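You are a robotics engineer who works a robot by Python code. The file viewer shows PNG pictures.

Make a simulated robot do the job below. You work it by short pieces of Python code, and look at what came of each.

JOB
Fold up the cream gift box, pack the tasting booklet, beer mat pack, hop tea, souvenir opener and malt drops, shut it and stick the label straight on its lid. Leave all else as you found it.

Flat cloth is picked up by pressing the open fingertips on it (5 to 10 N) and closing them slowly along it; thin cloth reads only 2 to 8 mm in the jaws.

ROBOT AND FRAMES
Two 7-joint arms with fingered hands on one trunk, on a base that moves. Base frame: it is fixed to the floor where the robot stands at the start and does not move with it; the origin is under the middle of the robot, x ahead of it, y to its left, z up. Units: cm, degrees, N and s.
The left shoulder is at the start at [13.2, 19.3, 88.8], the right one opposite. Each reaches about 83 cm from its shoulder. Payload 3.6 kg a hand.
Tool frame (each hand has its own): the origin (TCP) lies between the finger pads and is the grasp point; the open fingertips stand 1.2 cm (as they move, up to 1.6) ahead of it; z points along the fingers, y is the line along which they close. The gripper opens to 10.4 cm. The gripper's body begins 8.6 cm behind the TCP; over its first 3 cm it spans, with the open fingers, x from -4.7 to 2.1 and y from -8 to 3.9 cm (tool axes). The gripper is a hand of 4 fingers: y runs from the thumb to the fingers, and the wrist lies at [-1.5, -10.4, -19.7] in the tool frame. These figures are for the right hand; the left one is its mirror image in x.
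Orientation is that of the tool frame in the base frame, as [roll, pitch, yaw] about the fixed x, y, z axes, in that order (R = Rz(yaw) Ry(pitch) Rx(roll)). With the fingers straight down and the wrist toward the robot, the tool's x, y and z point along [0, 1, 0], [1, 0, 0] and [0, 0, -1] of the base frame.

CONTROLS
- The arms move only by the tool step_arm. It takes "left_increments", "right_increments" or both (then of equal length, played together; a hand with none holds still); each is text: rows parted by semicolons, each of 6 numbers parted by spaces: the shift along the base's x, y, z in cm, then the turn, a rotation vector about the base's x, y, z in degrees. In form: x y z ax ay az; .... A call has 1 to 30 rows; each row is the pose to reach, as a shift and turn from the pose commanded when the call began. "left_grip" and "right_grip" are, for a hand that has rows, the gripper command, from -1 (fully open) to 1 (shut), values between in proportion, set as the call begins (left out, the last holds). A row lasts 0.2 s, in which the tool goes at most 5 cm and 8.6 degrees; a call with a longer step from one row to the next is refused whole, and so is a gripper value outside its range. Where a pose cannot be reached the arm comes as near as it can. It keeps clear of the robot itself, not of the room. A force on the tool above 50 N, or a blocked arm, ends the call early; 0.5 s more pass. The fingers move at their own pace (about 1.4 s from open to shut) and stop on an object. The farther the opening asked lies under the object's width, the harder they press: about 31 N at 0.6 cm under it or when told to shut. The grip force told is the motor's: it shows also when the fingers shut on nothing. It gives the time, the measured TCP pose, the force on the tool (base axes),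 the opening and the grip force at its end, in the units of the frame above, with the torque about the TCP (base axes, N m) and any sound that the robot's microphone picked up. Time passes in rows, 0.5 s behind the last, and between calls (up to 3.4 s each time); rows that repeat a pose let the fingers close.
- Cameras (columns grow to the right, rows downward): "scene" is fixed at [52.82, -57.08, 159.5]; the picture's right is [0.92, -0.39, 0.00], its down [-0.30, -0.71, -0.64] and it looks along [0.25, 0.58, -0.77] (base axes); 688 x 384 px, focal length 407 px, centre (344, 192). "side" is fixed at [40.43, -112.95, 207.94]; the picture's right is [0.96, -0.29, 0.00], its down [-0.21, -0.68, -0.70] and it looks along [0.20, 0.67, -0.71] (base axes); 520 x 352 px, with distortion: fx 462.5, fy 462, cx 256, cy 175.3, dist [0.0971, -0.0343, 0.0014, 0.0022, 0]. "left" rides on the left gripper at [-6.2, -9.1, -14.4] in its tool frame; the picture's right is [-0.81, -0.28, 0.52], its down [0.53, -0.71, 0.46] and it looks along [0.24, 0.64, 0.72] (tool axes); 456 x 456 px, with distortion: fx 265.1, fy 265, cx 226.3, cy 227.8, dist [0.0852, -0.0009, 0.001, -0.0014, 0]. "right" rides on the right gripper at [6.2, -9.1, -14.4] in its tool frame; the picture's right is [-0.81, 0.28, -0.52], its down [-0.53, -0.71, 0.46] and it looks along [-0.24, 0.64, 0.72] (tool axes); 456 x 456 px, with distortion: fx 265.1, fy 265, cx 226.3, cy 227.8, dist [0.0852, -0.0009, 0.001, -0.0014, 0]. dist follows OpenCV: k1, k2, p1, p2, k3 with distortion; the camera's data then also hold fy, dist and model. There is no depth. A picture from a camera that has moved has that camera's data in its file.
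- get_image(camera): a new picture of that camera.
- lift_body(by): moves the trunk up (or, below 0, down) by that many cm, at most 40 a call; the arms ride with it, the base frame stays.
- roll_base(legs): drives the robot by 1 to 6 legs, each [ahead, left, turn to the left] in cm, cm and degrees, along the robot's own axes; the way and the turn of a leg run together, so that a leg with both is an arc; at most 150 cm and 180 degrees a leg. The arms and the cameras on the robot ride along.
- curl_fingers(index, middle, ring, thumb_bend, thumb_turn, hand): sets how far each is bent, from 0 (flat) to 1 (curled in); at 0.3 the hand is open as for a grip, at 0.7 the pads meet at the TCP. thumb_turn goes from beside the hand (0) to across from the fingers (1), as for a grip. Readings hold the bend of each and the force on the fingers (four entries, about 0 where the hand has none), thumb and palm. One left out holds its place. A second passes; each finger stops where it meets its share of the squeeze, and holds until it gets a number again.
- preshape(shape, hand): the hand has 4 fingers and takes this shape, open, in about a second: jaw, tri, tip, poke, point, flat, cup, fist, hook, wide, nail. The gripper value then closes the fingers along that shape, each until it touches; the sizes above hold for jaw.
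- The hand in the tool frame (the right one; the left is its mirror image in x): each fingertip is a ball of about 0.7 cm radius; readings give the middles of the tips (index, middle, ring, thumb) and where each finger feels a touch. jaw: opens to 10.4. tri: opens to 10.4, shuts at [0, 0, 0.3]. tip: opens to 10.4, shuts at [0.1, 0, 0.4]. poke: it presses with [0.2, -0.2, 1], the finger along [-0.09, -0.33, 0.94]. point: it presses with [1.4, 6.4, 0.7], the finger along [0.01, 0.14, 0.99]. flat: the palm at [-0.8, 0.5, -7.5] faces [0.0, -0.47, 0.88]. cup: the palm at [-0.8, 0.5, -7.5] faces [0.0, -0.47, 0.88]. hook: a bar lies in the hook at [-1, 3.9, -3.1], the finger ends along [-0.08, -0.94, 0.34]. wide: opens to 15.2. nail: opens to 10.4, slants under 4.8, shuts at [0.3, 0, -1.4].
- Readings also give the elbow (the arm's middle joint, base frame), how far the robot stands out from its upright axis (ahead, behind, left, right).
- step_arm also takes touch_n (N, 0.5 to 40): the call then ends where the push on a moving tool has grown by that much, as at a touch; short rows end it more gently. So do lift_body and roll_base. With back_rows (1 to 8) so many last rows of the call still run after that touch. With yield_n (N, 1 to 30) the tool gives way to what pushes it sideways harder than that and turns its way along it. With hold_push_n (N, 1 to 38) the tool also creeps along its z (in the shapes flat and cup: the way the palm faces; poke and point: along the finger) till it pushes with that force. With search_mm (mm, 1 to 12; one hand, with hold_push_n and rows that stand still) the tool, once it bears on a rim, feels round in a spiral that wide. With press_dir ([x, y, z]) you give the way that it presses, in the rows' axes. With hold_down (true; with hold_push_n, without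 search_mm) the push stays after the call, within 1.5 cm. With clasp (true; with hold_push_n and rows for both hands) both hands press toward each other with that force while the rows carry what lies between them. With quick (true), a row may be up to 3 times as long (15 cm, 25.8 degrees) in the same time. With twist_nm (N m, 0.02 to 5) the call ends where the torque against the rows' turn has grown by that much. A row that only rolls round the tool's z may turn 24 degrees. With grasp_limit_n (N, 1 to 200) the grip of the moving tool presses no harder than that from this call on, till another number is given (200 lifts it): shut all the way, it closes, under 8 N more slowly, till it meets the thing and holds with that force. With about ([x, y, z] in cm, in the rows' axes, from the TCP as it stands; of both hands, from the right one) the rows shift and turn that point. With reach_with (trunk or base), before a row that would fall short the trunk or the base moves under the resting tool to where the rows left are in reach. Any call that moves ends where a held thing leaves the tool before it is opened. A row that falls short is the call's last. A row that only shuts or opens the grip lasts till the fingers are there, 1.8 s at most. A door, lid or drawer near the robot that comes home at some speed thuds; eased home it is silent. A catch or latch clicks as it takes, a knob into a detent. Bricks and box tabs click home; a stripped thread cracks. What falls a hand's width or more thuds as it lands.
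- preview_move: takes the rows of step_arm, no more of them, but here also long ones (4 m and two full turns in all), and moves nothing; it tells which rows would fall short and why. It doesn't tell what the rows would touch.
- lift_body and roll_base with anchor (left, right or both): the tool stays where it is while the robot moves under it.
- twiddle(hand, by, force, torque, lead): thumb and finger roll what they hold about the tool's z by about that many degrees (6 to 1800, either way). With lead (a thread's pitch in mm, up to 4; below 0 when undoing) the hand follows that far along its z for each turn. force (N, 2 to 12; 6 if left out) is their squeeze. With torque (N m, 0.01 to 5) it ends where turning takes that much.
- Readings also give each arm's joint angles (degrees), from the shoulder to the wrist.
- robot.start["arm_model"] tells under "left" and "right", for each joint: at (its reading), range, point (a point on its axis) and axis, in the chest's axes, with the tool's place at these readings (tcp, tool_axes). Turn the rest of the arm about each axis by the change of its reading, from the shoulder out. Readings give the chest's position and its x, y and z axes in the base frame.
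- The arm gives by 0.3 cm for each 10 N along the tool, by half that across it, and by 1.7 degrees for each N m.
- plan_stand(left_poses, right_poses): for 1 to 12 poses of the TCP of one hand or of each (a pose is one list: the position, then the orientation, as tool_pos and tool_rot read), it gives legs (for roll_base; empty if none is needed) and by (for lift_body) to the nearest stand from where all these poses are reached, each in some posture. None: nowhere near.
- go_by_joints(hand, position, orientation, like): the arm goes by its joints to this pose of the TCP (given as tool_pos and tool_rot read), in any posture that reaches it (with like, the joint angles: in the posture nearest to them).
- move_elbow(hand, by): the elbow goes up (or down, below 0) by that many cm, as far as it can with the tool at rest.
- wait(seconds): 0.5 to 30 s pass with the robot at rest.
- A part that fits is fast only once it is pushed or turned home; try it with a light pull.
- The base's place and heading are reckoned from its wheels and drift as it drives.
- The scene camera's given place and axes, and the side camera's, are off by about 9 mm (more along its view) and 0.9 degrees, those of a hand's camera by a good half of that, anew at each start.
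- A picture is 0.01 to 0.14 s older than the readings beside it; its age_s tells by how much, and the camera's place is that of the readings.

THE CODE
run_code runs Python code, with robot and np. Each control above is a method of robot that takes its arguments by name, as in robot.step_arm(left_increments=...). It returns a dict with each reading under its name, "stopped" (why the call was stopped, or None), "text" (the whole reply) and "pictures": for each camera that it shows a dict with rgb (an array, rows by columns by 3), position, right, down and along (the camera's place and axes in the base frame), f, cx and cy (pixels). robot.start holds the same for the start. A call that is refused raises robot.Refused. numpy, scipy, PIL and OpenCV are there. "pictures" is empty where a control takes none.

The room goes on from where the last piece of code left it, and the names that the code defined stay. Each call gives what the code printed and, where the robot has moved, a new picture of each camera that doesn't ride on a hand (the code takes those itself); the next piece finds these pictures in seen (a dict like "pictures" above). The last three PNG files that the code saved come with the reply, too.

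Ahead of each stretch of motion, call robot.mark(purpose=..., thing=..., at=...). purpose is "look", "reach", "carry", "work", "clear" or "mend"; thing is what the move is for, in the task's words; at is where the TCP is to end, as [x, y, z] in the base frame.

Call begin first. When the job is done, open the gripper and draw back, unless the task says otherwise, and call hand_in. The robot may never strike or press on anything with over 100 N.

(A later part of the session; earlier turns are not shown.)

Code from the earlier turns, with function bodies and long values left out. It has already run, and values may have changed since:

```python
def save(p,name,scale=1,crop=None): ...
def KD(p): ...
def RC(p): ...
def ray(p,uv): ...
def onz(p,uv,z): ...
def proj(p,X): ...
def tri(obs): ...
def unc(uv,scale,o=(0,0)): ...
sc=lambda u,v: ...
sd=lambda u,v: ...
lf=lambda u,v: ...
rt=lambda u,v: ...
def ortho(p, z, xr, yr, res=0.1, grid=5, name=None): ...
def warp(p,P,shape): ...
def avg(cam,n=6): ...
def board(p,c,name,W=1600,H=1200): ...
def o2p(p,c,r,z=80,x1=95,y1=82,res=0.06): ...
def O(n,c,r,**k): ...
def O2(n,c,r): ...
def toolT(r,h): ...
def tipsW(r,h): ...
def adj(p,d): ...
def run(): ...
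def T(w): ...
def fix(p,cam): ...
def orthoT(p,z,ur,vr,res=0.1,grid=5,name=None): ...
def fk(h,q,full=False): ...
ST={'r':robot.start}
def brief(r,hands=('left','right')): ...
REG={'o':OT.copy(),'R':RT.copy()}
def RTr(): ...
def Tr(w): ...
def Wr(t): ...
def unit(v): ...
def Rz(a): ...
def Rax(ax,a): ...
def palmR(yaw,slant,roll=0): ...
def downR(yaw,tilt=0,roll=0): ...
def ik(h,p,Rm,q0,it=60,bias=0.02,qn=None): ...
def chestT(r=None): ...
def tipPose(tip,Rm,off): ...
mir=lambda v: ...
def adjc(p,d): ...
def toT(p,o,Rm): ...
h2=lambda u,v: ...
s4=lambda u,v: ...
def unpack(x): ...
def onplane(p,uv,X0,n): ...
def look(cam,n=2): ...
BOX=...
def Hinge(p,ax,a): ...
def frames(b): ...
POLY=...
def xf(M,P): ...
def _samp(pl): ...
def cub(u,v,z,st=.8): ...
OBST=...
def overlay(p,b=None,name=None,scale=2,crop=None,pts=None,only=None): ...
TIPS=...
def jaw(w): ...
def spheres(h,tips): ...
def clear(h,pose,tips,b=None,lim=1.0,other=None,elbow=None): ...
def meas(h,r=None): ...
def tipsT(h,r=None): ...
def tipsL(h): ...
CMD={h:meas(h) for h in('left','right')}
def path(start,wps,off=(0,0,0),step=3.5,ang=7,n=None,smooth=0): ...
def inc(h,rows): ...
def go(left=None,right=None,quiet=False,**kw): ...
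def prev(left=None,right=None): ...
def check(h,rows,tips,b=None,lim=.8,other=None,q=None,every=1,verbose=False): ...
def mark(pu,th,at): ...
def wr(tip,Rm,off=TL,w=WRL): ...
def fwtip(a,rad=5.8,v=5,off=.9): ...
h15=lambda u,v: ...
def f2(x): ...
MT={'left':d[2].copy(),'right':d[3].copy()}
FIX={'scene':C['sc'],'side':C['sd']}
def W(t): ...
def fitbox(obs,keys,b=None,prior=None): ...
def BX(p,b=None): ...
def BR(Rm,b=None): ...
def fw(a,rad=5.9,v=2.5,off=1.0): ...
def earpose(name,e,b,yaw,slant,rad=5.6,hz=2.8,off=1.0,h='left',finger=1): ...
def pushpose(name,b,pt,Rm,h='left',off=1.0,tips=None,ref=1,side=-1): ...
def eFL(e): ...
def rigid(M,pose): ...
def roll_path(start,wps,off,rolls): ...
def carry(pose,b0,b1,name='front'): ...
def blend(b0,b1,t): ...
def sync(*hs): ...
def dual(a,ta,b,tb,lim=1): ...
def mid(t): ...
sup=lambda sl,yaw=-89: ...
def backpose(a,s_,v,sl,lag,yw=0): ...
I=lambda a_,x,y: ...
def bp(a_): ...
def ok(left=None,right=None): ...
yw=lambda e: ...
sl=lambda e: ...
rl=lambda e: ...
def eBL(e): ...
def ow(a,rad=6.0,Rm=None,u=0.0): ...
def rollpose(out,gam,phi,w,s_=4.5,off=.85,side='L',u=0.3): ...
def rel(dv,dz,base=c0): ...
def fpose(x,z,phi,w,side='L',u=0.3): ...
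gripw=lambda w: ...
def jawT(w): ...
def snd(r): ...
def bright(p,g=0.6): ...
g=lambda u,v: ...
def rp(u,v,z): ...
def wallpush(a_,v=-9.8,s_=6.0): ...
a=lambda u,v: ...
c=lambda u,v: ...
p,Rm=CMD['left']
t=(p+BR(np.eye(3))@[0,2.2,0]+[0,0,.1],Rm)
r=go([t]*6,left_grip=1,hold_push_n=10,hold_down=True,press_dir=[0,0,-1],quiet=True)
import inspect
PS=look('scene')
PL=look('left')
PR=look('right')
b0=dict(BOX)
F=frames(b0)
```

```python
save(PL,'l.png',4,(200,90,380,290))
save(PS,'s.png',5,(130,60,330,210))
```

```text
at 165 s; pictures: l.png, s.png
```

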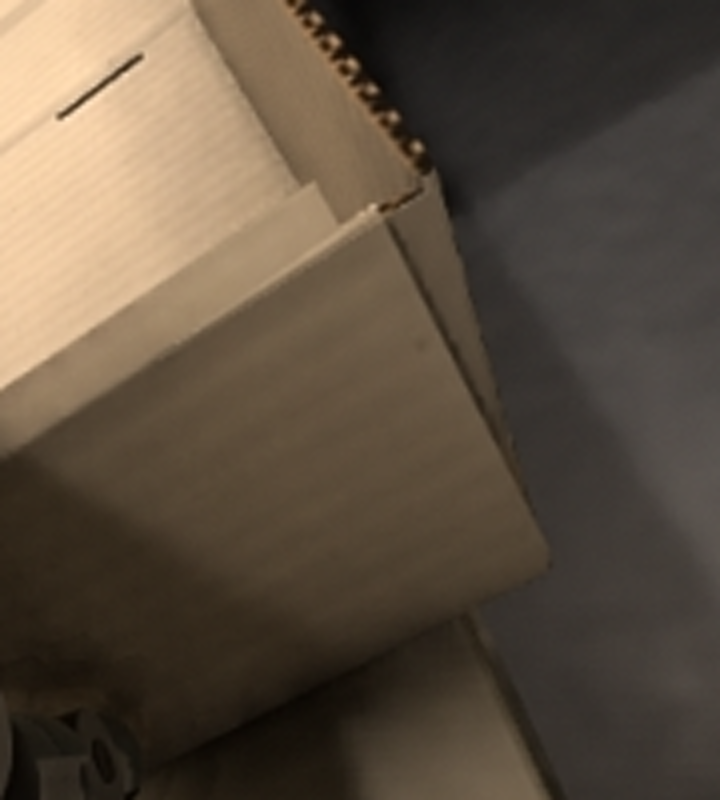

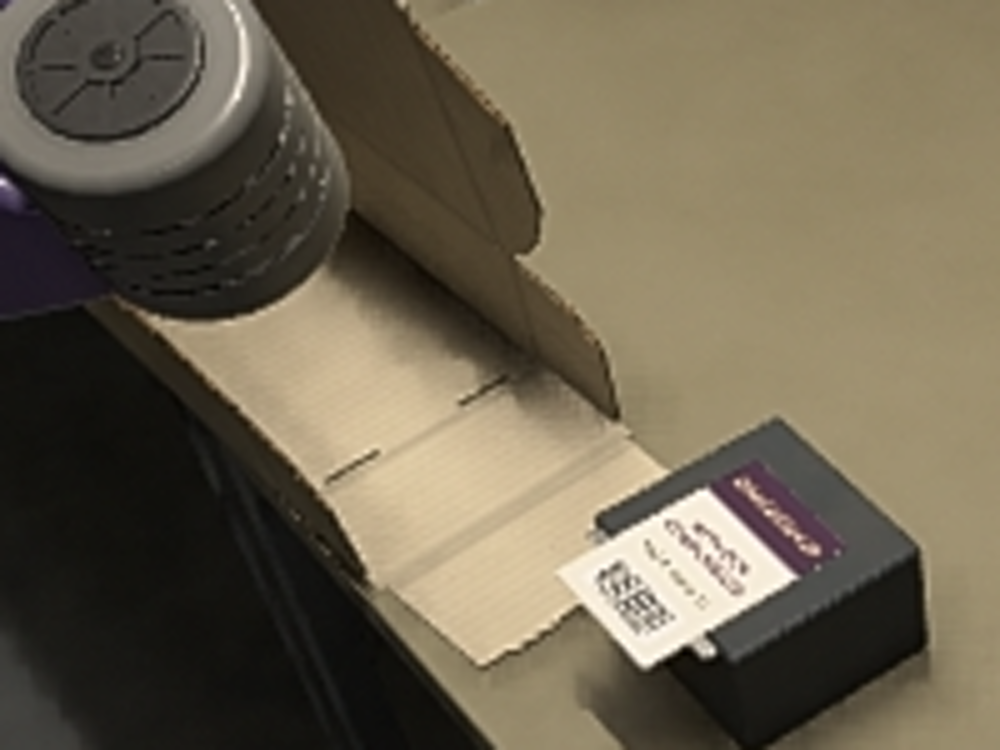

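```python
S5=lambda uv:np.array(unc(uv,5,(130,60)));L4=lambda uv:np.array(unc(uv,4,(200,90)));L2=lambda uv:np.array(unc(uv,2));
print('scene slots',onz(PS,S5((484,390)),0),onz(PS,S5((353,466)),0),onz(PS,S5((482,666)),0))
print('L slots',onz(PL,L2((349,298)),0),onz(PL,L2((450,223)),0),onz(PL,L2((443,110)),0))
print('L wall bottom',onz(PL,L2((675,462)),-.2),onz(PL,L2((310,650)),-.3))
print('R slot',onz(PR,L2((358,848)),0))
obs=[(PS,'base',(4.05,-11.55),S5((484,390))),(PS,'base',(-4.05,-11.55),S5((353,466))),(PS,'s2R',(-7.35,-28.2),S5((482,666))),
(PL,'base',(4.05,-11.55),L2((349,298))),(PL,'base',(-4.05,-11.55),L2((450,223))),(PL,'s2R',(-7.35,-28.2),L2((443,110))),
(PL,'outL',(-8.1,19.8),L4((385,210))),(PL,'outL',(-8.1,12.05),L4((551,560))),(PL,'front',(-15.75,11.8),L4((428,172))),(PL,'outL',(8.1,12.05),L2((310,648))),(PL,'s1L',(-7.75,20.55),L4((316,182)))]
b=fitbox(obs,['u','v','yaw','front','outL','s1L'],dict(BOX,u=-4.3,yaw=5.5,back=91,front=83))
overlay(PL,b,'l.png',2);overlay(PR,b,'r.png',2);overlay(PS,b,'s.png',4,(120,30,360,220))
```

```text
scene slots [ -0.19 -12.     0.  ] [ -8.57 -12.63   0.  ] [-10.43 -29.33   0.  ]
L slots [  0.02 -12.06   0.  ] [ -8.37 -12.56   0.  ] [-10.18 -29.64   0.  ]
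L wall bottom [-13.67  10.6   -0.2 ] [ 2.25 11.71 -0.3 ]
R slot [ -0.21 -12.02   0.  ]
{'u': -4.9, 'v': -0.9, 'yaw': 3.8, 'front': 85.3, 'outL': 89.7, 's1L': 65.8} res [ 0.6  0.1  1.5 -0.6  0.7  0.3  0.6 -0.7 -1.5  0.5  0.9 -0.4 -1.   0.4  0.5 -1.1  0.3  0.7 -4.   0.2  1.8 -0.4]
at 165 s; pictures: l.png, r.png, s.png
```

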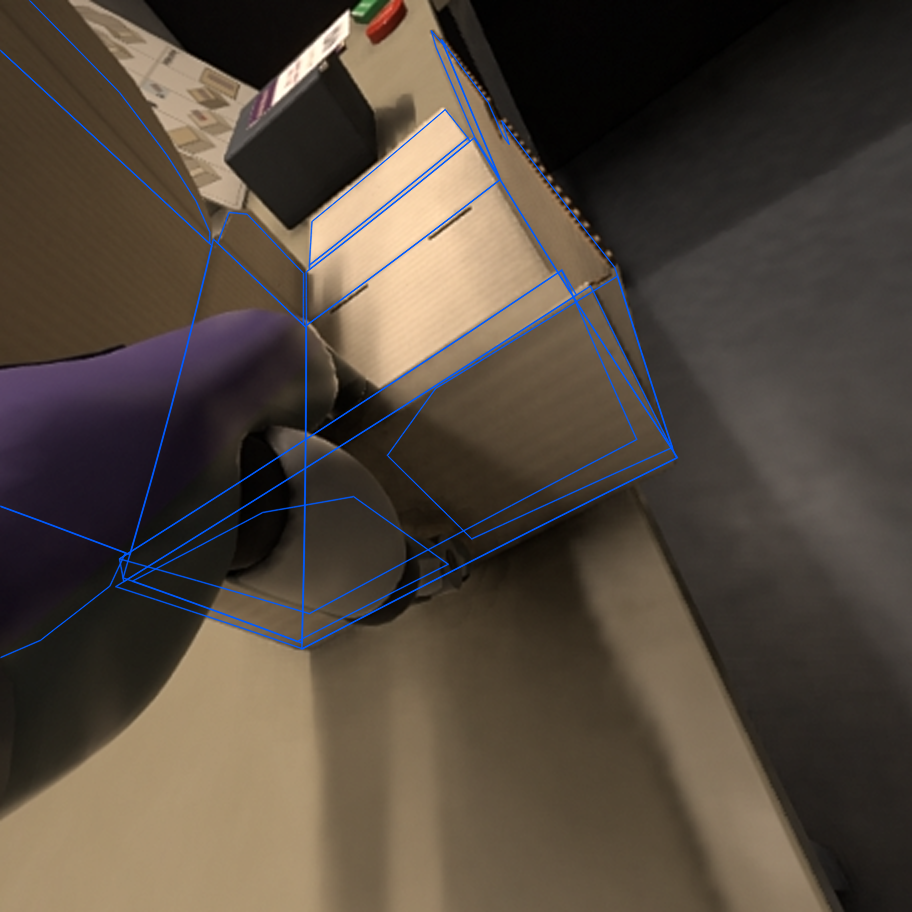

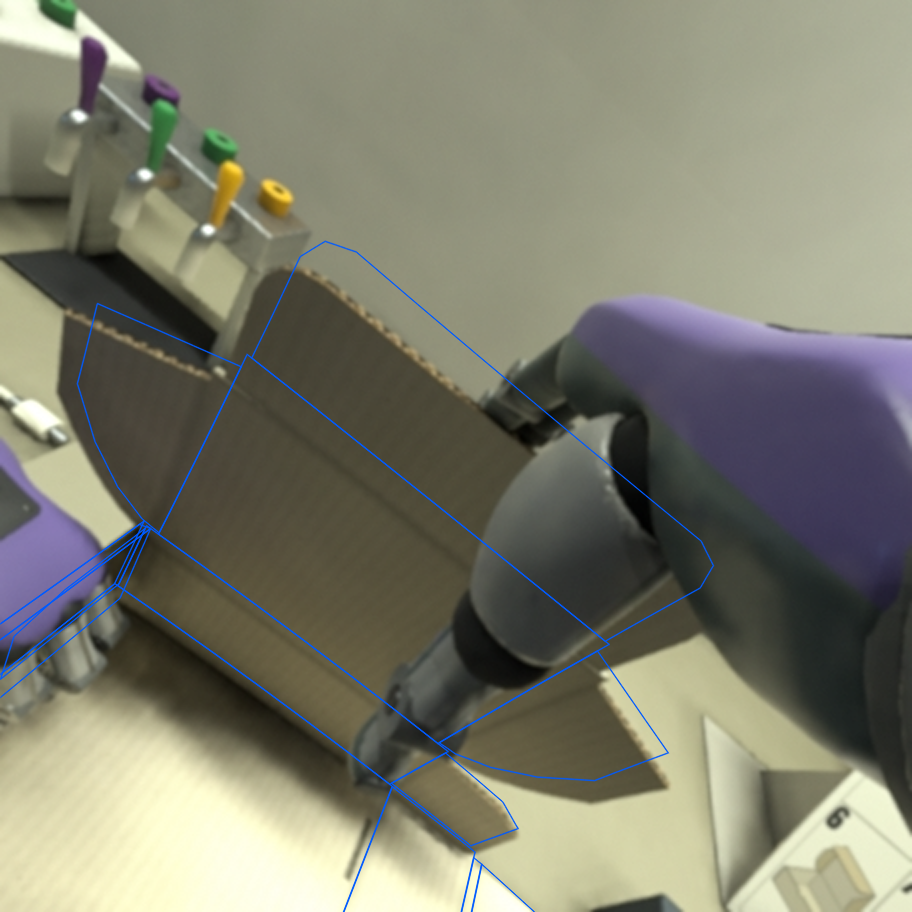

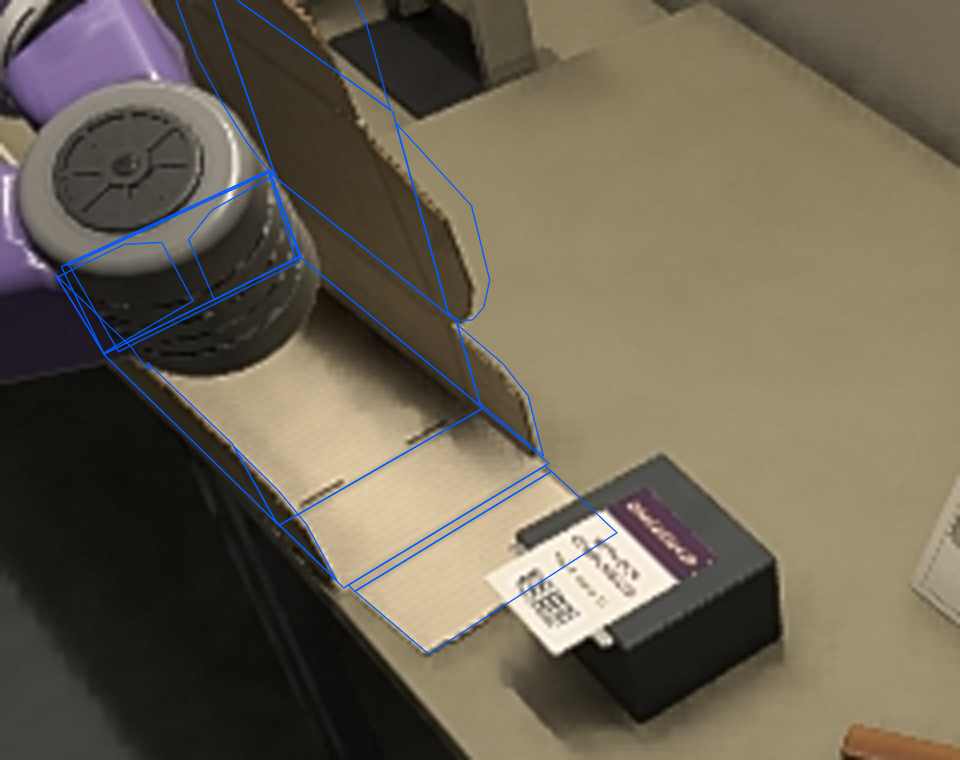

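```python
BOX.update(b);BOX.update(s2L=180-BOX['s1L'],lid=8)
Bi=np.linalg.inv(frames(BOX)['base'])
r=ST['r'];brief(r);print(xf(Bi,tipsT('left')),xf(Bi,tipsT('right')),PL['position'])
w=3.7;Rr=BR(downR(35,22));T_=jawT(w);o=(T_[0]+T_[1])/2
for uu in(-5.0,-5.4):
    P1=rp(uu,11.65,8.6);print(xf(Bi,P1[0]+T_@Rr.T))
    print(clear('right',P1,T_,dict(BOX,lid=0),1.0,(meas('left'),tipsL('left'))))
p0,R0=CMD['right']
wps=[(p0+[1.2,1,4.8],R0),(p0+[-3,7,6],BR(downR(22,6))),(p0+[-7,10,-4],BR(downR(30,10))),(rp(-6.6,11.65,12)[0],Rr),(rp(-6.4,11.65,9.6)[0],Rr)]
rows=path(CMD['right'],wps,smooth=1)
q=check('right',rows,T_,dict(BOX,lid=0),1.0,(meas('left'),tipsL('left')),verbose=True)
print(ok(right=rows))
```

```text
t=165.3 stopped=None
 L T=[-6.08 11.72  1.95] F=[ 0.12  0.7  10.6 ] w=1.43 g=13.6 q=[ 67.  51. -47. 110.  86. -65. -41.] ff=[4.8, 3.0, 1.1, 0.0, 10.5, 0.0]
 R T=[-3.41 -1.5  27.18] F=[0.12 0.38 0.1 ] w=10.14 g=0.1 q=[123.  34. -71. 131.  56. -95.  76.] ff=[0.2, 0.0, 0.1, 0.1, 0.0, 0.1]
 left_mean force: [-0.29, 0.88, 7.11]
 left_still pressing with: 10
 left_touch: [[-0.63, 1.47, 0.11], [1.15, 1.64, 0.32], [2.83, 1.8, -0.01], [-0.04, 0.53, 0.09]]
 right_mean force: [0.35, 0.04, -0.01]
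 left joints allow a turn about the tool's z of: [160.0, -110.0]
[[-0.89 10.6   1.82]
 [ 0.88 10.64  1.81]
 [ 2.53 10.58  2.08]
 [-0.41 12.56  1.81]] [[ 6.97  0.88 28.26]
 [ 7.31 -0.75 28.07]
 [ 7.7  -2.5  28.45]
 [-4.29 -1.72 25.6 ]] [-13.56  21.03  15.66]
[[-5.51 12.34  8.62]
 [-4.49 10.96  8.58]
 [-3.61  9.57  8.98]
 [-9.09  9.08  6.77]]
{'front': ('th', -0.3), 'earFL': ('idx', 0.6), 'outL': ('idx', 0.2), 's1L': ('mid', 0.0), 's2L': ('mid', 0.0), 'other': ('ring', 'palm', 0.2)}
[[-5.91 12.34  8.62]
 [-4.89 10.96  8.58]
 [-4.01  9.57  8.98]
 [-9.49  9.08  6.77]]
{'front': ('th', 0.1), 'earFL': ('idx', 0.6), 'outL': ('idx', 0.2), 's1L': ('mid', -0.0), 's2L': ('mid', -0.0), 'other': ('ring', 'palm', 0.6)}
    0 [-2.9 -0.7 29.7] {}  [125.  32. -70. 129.  55. -96.  76.]
    1 [-3.3  0.8 31.6] {}  [128.  29. -68. 125.  60. -96.  74.]
    2 [-4.7  3.1 32.5] {}  [129.  25. -67. 121.  66. -96.  70.]
    3 [-6.3  5.1 32.1] {}  [129.  22. -66. 119.  70. -95.  67.]
    4 [-7.6  6.4 30.1] {}  [127.  21. -68. 123.  67. -93.  70.]
    5 [-8.7  7.2 27.2] {}  [124.  21. -71. 127.  62. -91.  72.]
    6 [-9.8  8.  24.3] {}  [121.  21. -74. 131.  57. -90.  74.]
    7 [-10.9   8.5  21.3] {}  [118.  21. -78. 135.  49. -88.  76.]
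    8 [-12.    8.7  18.3] {}  [114.  22. -83. 139.  38. -87.  79.]
    9 [-13.    8.8  15.2] {}  [109.  23. -90. 142.  27. -86.  81.]
    10 [-13.8   8.9  12.2] {'other': ('ring', 'palm', 2.2)}  [104.  24. -96. 143.  14. -84.  82.]
    11 [-14.1   8.9   9. ] {'s1L': ('mid', 0.9), 's2L': ('mid', 0.9), 'other': ('ring', 'palm', 1.6)}  [ 100.   25. -101.  141.    6.  -81.   82.]
True
at 165 s; pictures: scene, side
```

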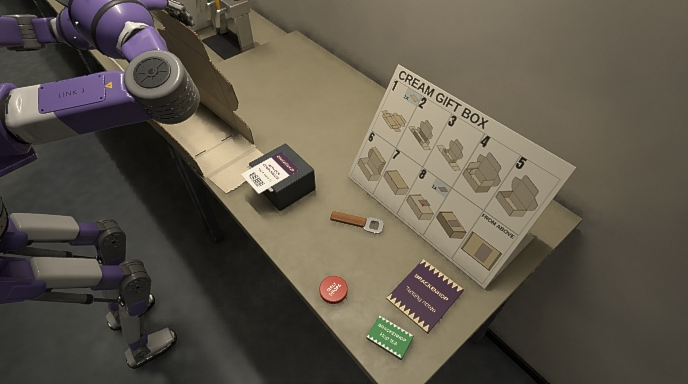

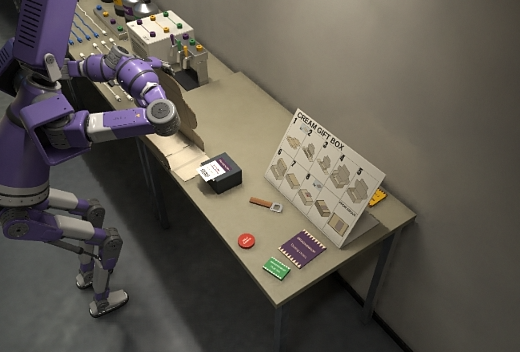

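```python
sync('right');p0,R0=CMD['right']
wps=[(p0+[1.4,.3,3.3],R0),(p0+[0,3,6],R0),(p0+[-3,7,6],BR(downR(22,6))),(p0+[-7,10,-4],BR(downR(30,10))),(rp(-6.6,11.65,12)[0],Rr),(rp(-6.6,11.65,9.9)[0],Rr)]
rows=path(CMD['right'],wps,smooth=0,step=3.6)
mark('reach','left wall of the gift box',rows[-1][0])
r=go(right=rows,right_grip=gripw(3.7))
print(xf(Bi,tipsT('right')))
PR=look('right');PL=look('left');overlay(PL,BOX,'l.png',2,only=['outL','s1L','front']);save(PR,'r.png',2)
```

```text
right err [-0.16  0.11  0.03] 0.3
t=168.2 stopped=None
 L T=[-6.1  11.62  1.75] F=[-0.75  1.6   9.3 ] w=1.44 g=13.8 q=[ 66.  51. -47. 110.  86. -65. -41.] ff=[4.4, 3.6, 1.3, 0.0, 10.5, 0.0]
 R T=[-14.5    9.02   9.34] F=[1.01 0.2  0.  ] w=3.66 g=0.1 q=[  99.   25. -101.  142.    5.  -82.   82.] ff=[0.0, 0.0, 0.1, 0.0, 0.1, 0.1]
 left_still pressing with: 10
 left_touch: [[-0.54, 1.51, 0.2], [1.11, 1.62, 0.15], [2.65, 1.76, -0.12], [-0.07, 0.62, 0.17]]
 right joints allow a turn about the tool's z of: [30.0, -350.0]
[[ -7.21  12.47   9.93]
 [ -6.28  11.17   9.96]
 [ -5.39   9.59  10.36]
 [-10.85   9.17   8.06]]
at 168 s; pictures: scene, side, l.png, r.png
```

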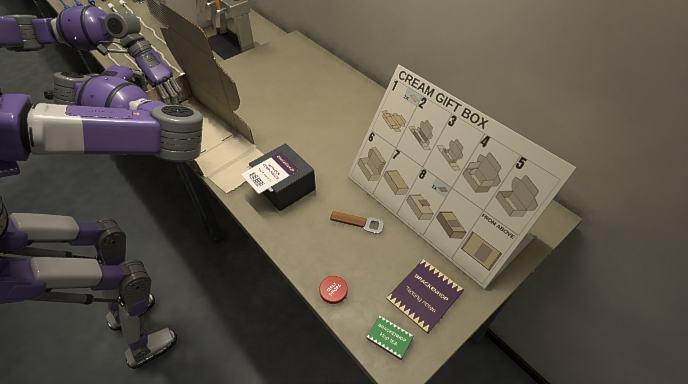

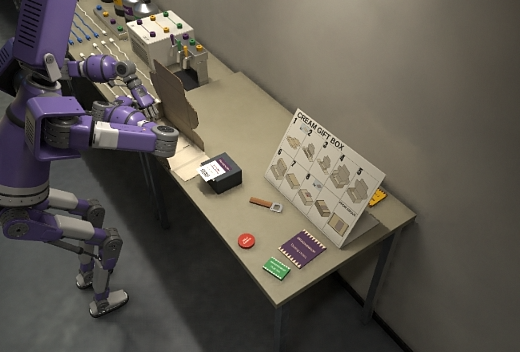

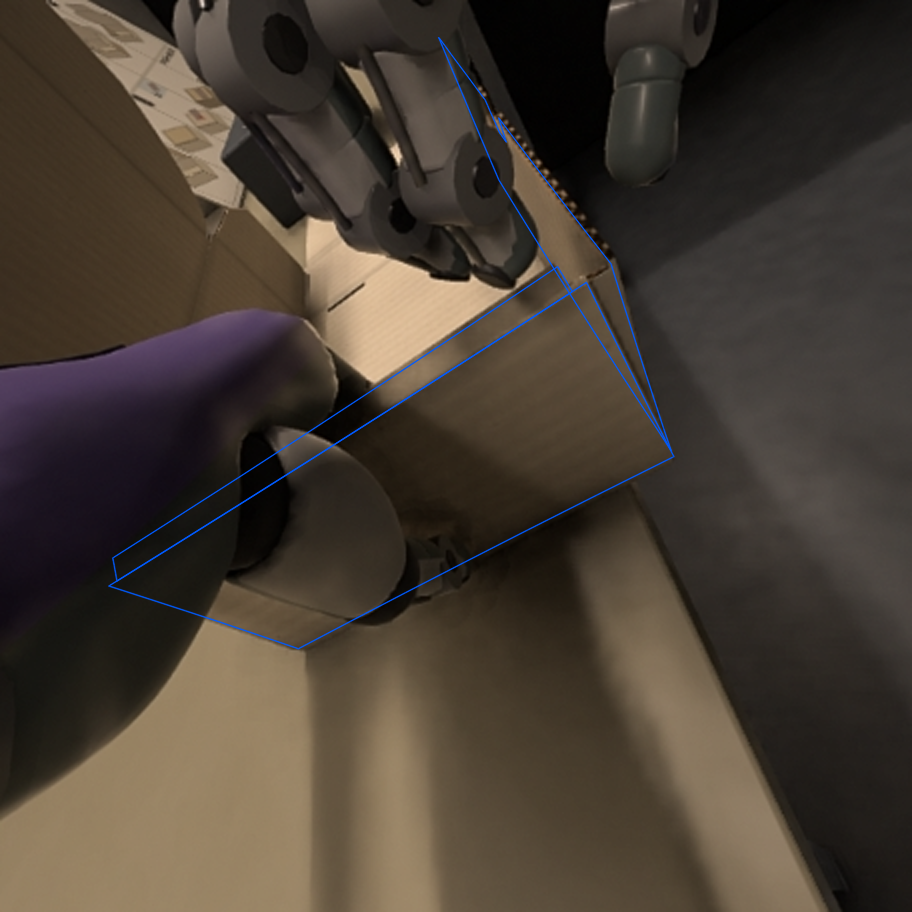

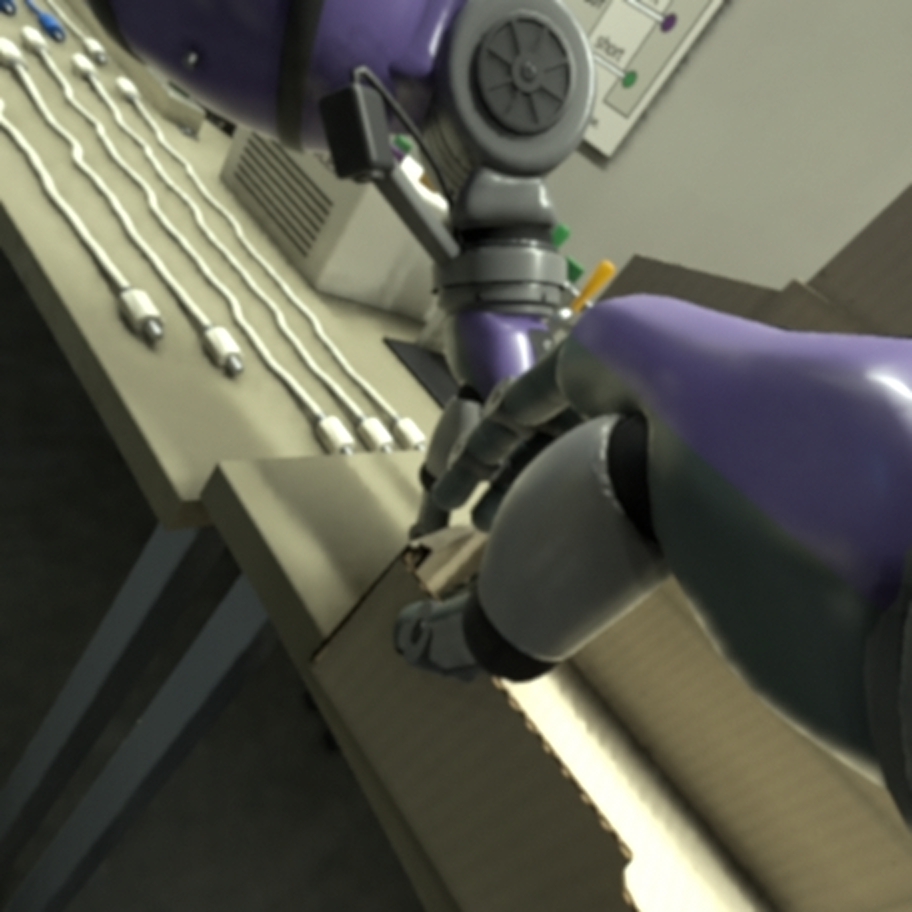

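```python
PR=look('right',6);PL=look('left',6)
save(bright(PR),'r.png',10,(185,245,265,325));overlay(PR,BOX,'r2.png',10,(185,245,265,325),only=['outL','s1L','s2L','front','earFL']);save(bright(PL),'l.png',10,(250,110,330,190));print(PR['position'])
```

```text
[-28.88   4.68  19.25]
at 168 s; pictures: r.png, r2.png, l.png
```

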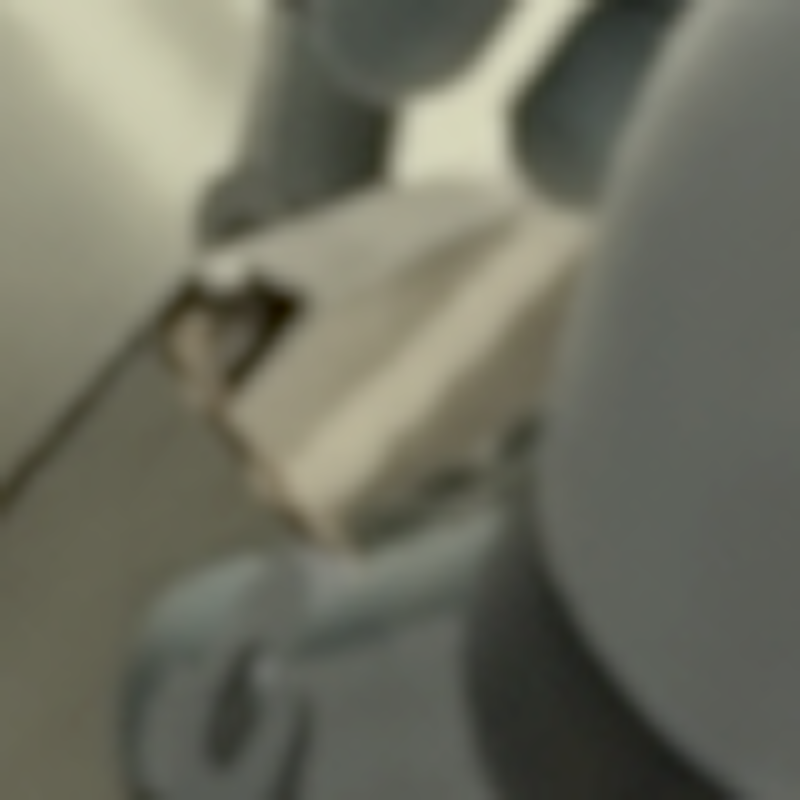

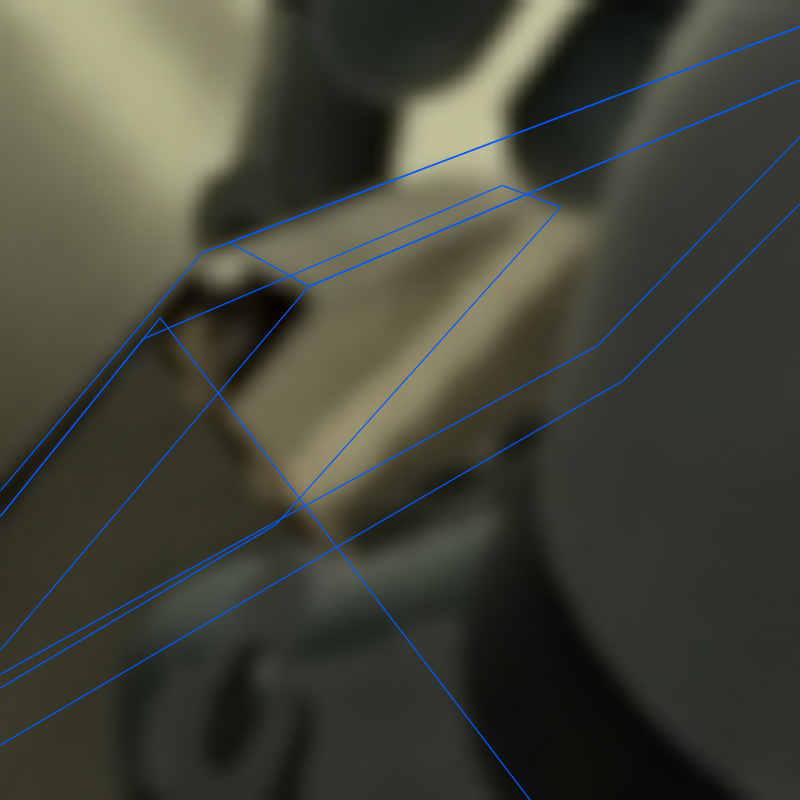

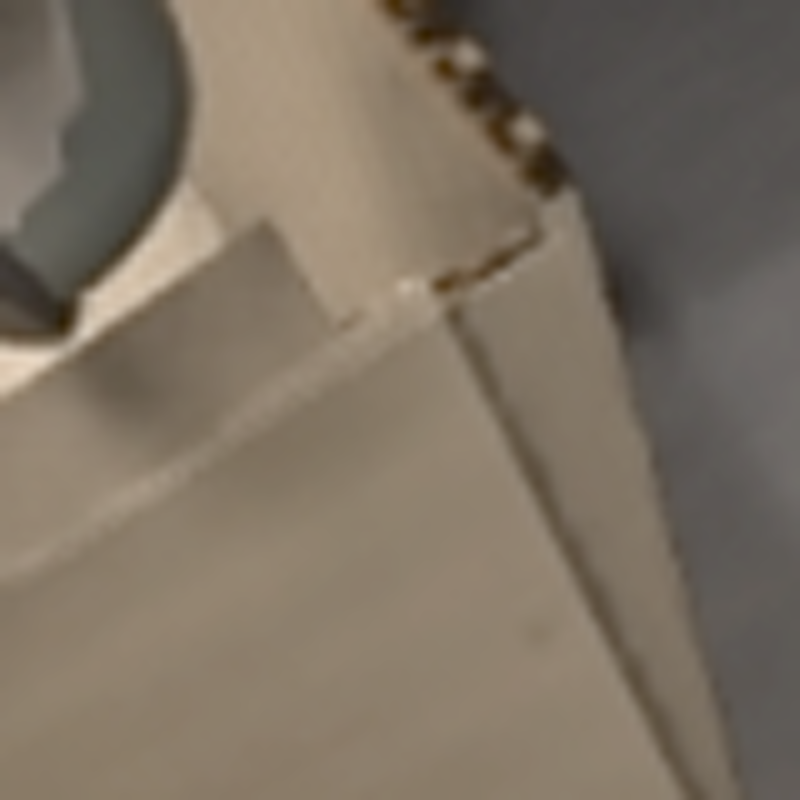

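```python
rows=path(CMD['right'],[(rp(-6.4,11.55,8.95)[0],Rr),(rp(-4.85,11.55,8.9)[0],Rr)],step=.5)
mark('work','front wall of the gift box',rows[-1][0])
r=go(right=rows,touch_n=9);snd(r)
print(xf(Bi,tipsT('right')),xf(Bi,tipsT('left')))
PR=look('right',4);PL=look('left',4)
save(bright(PR),'r.png',8,(165,225,285,345));save(bright(PL),'l.png',6,(210,90,370,250))
```

```text
right err [-0.35 -0.02  0.05] 0.3
t=169.9 stopped=None
 L T=[-6.15 11.62  1.72] F=[ 0.55 -0.59  9.9 ] w=1.42 g=13.5 q=[ 66.  51. -47. 110.  86. -64. -42.] ff=[4.6, 3.9, 2.0, 0.0, 10.2, 0.1]
 R T=[-12.94   8.91   8.36] F=[-4.77 -0.16  2.1 ] w=3.9 g=0.1 q=[  99.   26. -100.  139.    5.  -78.   81.] ff=[0.0, 0.1, 0.0, 0.0, 4.6, 0.0]
 left_still pressing with: 10
 left_touch: [[-0.45, 1.47, 0.14], [1.22, 1.57, 0.16], [2.86, 1.74, -0.11], [0.04, 0.61, 0.26]]
 right_touch: [None, None, None, [-0.13, -2.5, 0.48]]
 right joints allow a turn about the tool's z of: [40.0, -340.0]
[]
[[-5.66 12.27  8.94]
 [-4.72 10.97  8.96]
 [-3.84  9.39  9.36]
 [-9.74  9.04  6.97]] [[-0.87 10.5   1.58]
 [ 0.92 10.48  1.56]
 [ 2.45 10.57  2.07]
 [-0.39 12.61  1.59]]
at 170 s; pictures: scene, side, r.png, l.png
```

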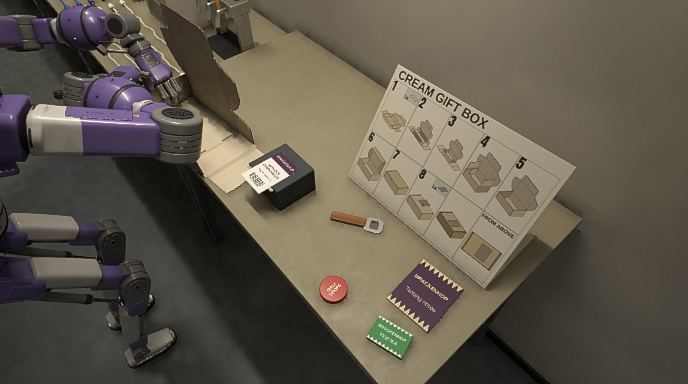

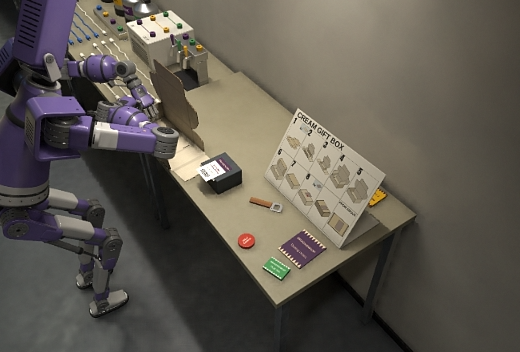

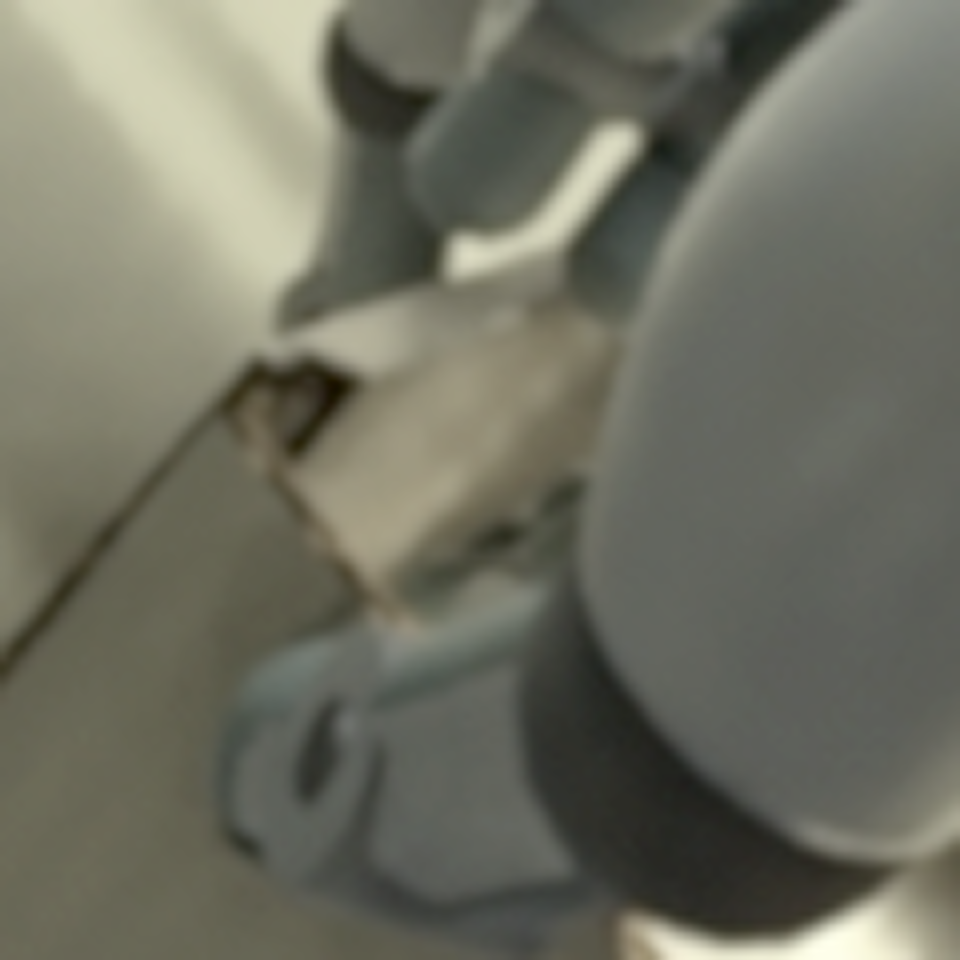

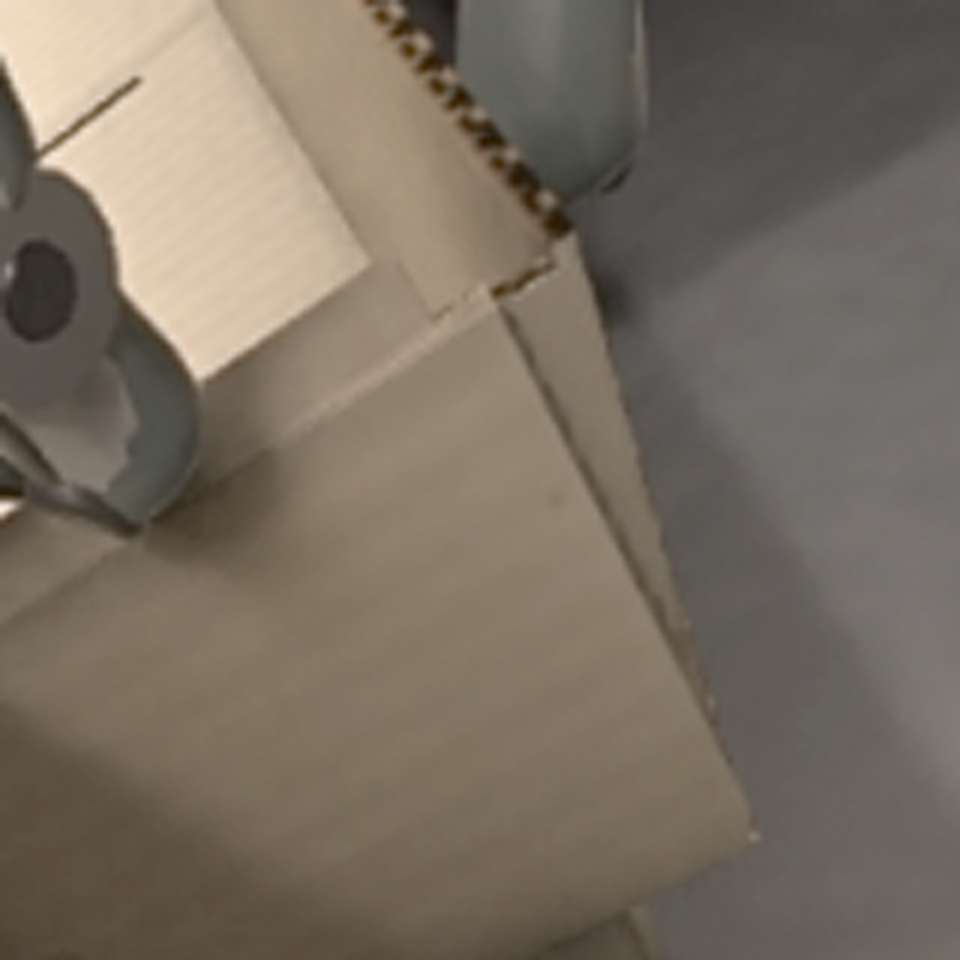

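```python
sync('left')
r=go(left=[CMD['left']]*3,left_grip=1,grasp_limit_n=5,hold_push_n=7,hold_down=True);snd(r)
print(xf(Bi,tipsT('right')),xf(Bi,tipsT('left')))
PR=look('right',4);PL=look('left',4)
save(bright(PR),'r.png',8,(165,225,285,345));save(bright(PL),'l.png',6,(210,90,370,250))
```

```text
left err [0.2  0.15 0.02] 0.5
t=171.0 stopped=None
 L T=[-5.96 11.77  1.44] F=[ 1.75 -0.77  2.9 ] w=1.43 g=5.1 q=[ 66.  51. -47. 110.  86. -64. -41.] ff=[1.0, 1.4, 0.2, 0.1, 2.0, 0.0]
 R T=[-12.76   8.91   8.23] F=[-2.46 -0.48  0.  ] w=3.85 g=0.0 q=[  99.   26. -100.  139.    5.  -78.   81.] ff=[0.1, 0.0, 0.1, 0.1, 2.8, 0.0]
 left_mean force: [2.17, 1.16, 5.08]
 left_still pressing with: 7
 left_touch: [[-0.49, 1.47, 0.29], [1.2, 1.66, 0.28], None, [-0.02, 0.61, 0.17]]
 right_mean force: [-3.03, -1.24, 0.31]
 right_touch: [None, None, None, [-0.31, -2.25, 0.39]]
 left joints allow a turn about the tool's z of: [160.0, -80.0]
[]
[[-5.51 12.24  8.78]
 [-4.6  10.69  8.77]
 [-3.66  9.37  9.24]
 [-9.32  9.    6.9 ]] [[-0.66 10.63  1.29]
 [ 0.99 10.61  1.46]
 [ 2.65 10.66  1.71]
 [-0.29 12.81  1.24]]
at 171 s; pictures: scene, side, r.png, l.png
```

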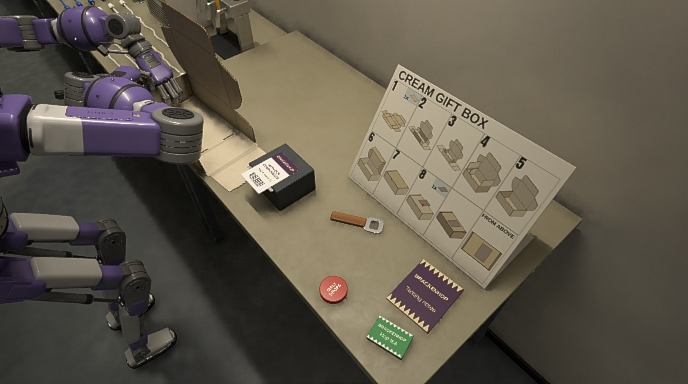

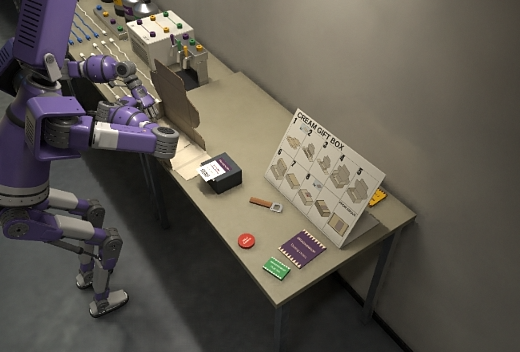

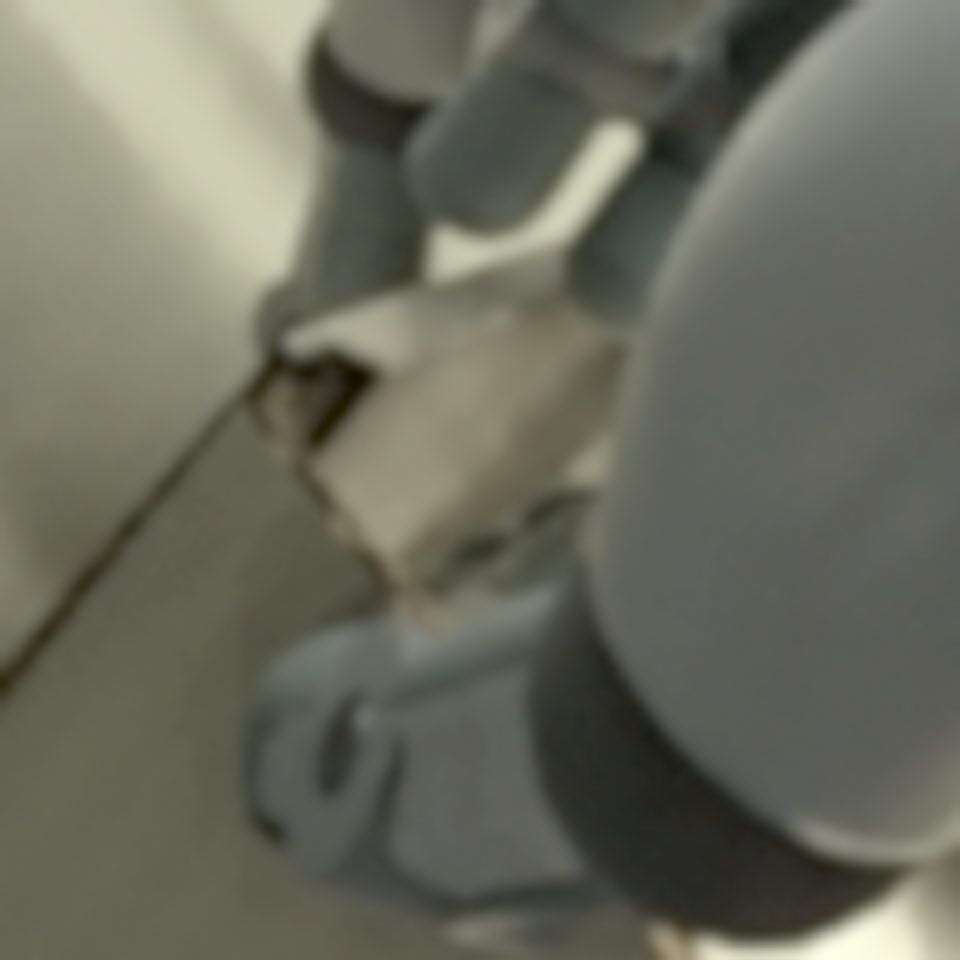

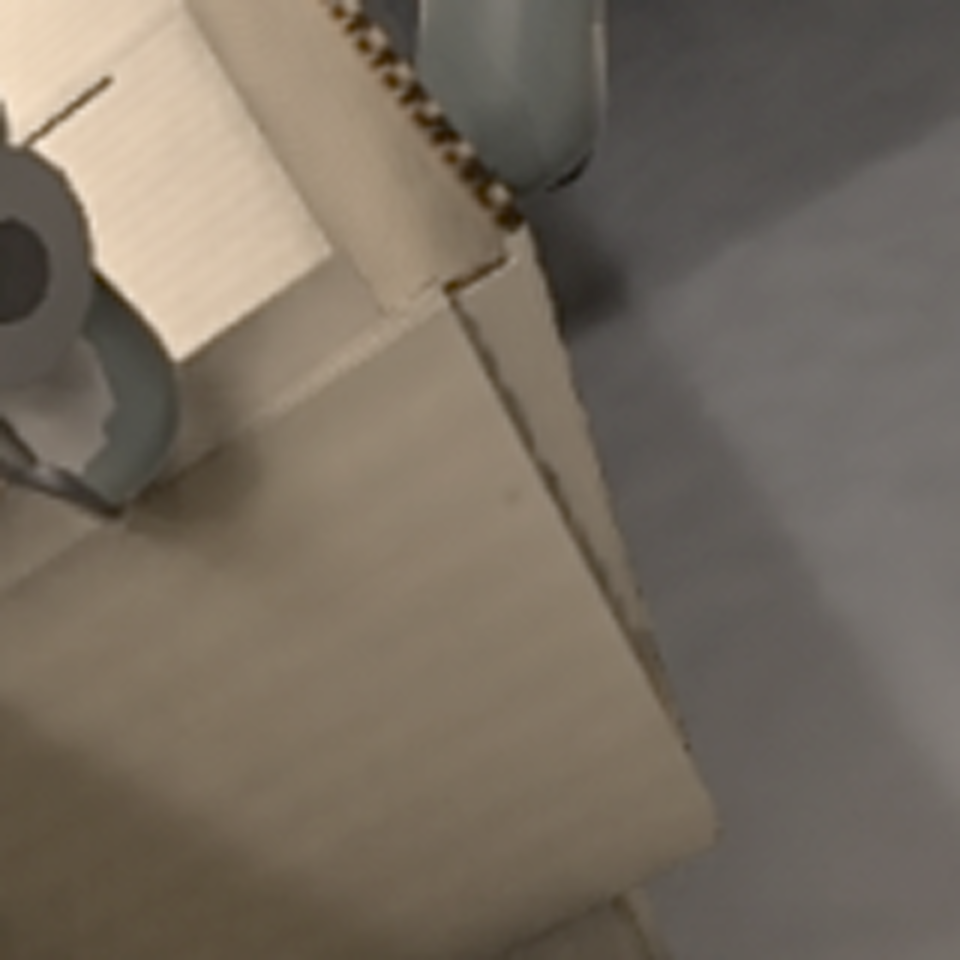

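```python
p,Rm=CMD['right'];p=p+[-.2,.25,-.1]
mark('work','left wall of the gift box',p+[0,0,-.4])
r=go(right=[(p,Rm)]*8,hold_push_n=20,press_dir=[0,0,-1],hold_down=True);snd(r)
print(xf(Bi,tipsT('right')),xf(Bi,tipsT('left')))
PR=look('right',4);PL=look('left',4)
save(bright(PR),'r.png',8,(165,225,285,345));save(bright(PL),'l.png',6,(210,90,370,250));print(r['text'])
```

```text
right err [-0.11  0.11 -0.39] 1.8
t=173.0 stopped=None
 L T=[-6.24 11.57  1.13] F=[1.18 3.72 7.5 ] w=1.34 g=5.2 q=[ 66.  51. -47. 110.  86. -64. -42.] ff=[5.4, 0.2, 0.3, 0.0, 3.5, 0.1]
 R T=[-12.89   9.29   7.82] F=[-1.18 -3.72 20.4 ] w=3.82 g=0.1 q=[  97.   26. -101.  138.    1.  -78.   81.] ff=[0.1, 21.9, 0.1, 0.1, 0.0, 0.0]
 left_mean force: [1.09, 2.04, 5.43]
 left_still pressing with: 7
 left_touch: [[-0.95, 1.99, 1.15], [0.62, 1.95, 1.08], None, [0.04, 0.36, 0.2]]
 right_mean force: [-0.69, -3.47, 16.92]
 right_still pressing with: 20
 right_touch: [None, [-0.69, 2.65, 1.23], None, None]
 right joints allow a turn about the tool's z of: [80.0, -260.0]
 heard: click, click
['heard: click, click']
[[-5.63 12.62  8.45]
 [-4.52 11.31  8.57]
 [-3.8   9.74  8.92]
 [-9.18  9.47  6.47]] [[-0.84 10.49  1.02]
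 [ 0.74 10.41  0.98]
 [ 2.37 10.65  1.33]
 [-0.54 12.69  0.9 ]]
time_s: 173.0
left_tool_pos: [40.92, 53.19, 81.4]
left_tool_rot: [175.6, -0.2, 25.7]
left_force: [0.0, 3.9, 7.5]
left_mean force: [1.09, 2.04, 5.43]
left_still pressing with: 7
left_wrist_torque: [-0.11, -0.03, 0.06]
left_gripper_width: 1.34
left_grasp_force: 5.2
left_shape: jaw
left_bend: [0.61, 0.59, 0.59, 0.73, 1.0]
left_finger forces: [5.4, 0.2, 0.3, 0.0, 3.5, 0.1]
left_fingertips: [[-0.46, 1.99, 0.26], [1.11, 2.18, 0.32], [2.75, 2.09, -0.03], [0.0, -0.19, 0.22]]
left_touch: [[-0.95, 1.99, 1.15], [0.62, 1.95, 1.08], -, [0.04, 0.36, 0.2]]
left_joint angles: [65.9, 50.7, -47.1, 109.5, 85.9, -64.0, -41.8]
left_elbow: [10.4, 75.47, 98.13]
right_tool_pos: [35.27, 49.0, 88.09]
right_tool_rot: [156.2, 0.1, 146.2]
right_force: [0.0, -3.9, 20.4]
right_mean force: [-0.69, -3.47, 16.92]
right_still pressing with: 20
right_wrist_torque: [0.43, -0.41, -0.06]
right_gripper_width: 3.82
right_grasp_force: 0.1
right_shape: jaw
right_bend: [0.56, 0.55, 0.56, 0.55, 1.0]
right_finger forces: [0.1, 21.9, 0.1, 0.1, 0.0, 0.0]
right_fingertips: [[0.62, 2.53, 0.43], [-1.09, 2.73, 0.39], [-2.79, 2.59, -0.05], [0.07, -2.58, 0.34]]
right_touch: [-, [-0.69, 2.65, 1.23], -, -]
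right_joint angles: [97.1, 25.9, -101.3, 138.1, 0.8, -77.9, 81.1]
right_elbow: [44.21, 10.25, 102.36]
right joints allow a turn about the tool's z of: [80.0, -260.0]
trunk travel left (down, up): [-37.7, 15.9]
robot x, y, heading: [2.09, 28.76, 17.3]
stands out: [49.6, 26.6, 49.8, 37.1]
chest position: [7.58, 30.66, 115.38]
chest axes: [[0.8283, 0.2581, -0.4974], [-0.2973, 0.9548, 0.0004], [0.475, 0.1475, 0.8675]]
heard: click, click
at 173 s; pictures: scene, side, r.png, l.png
```

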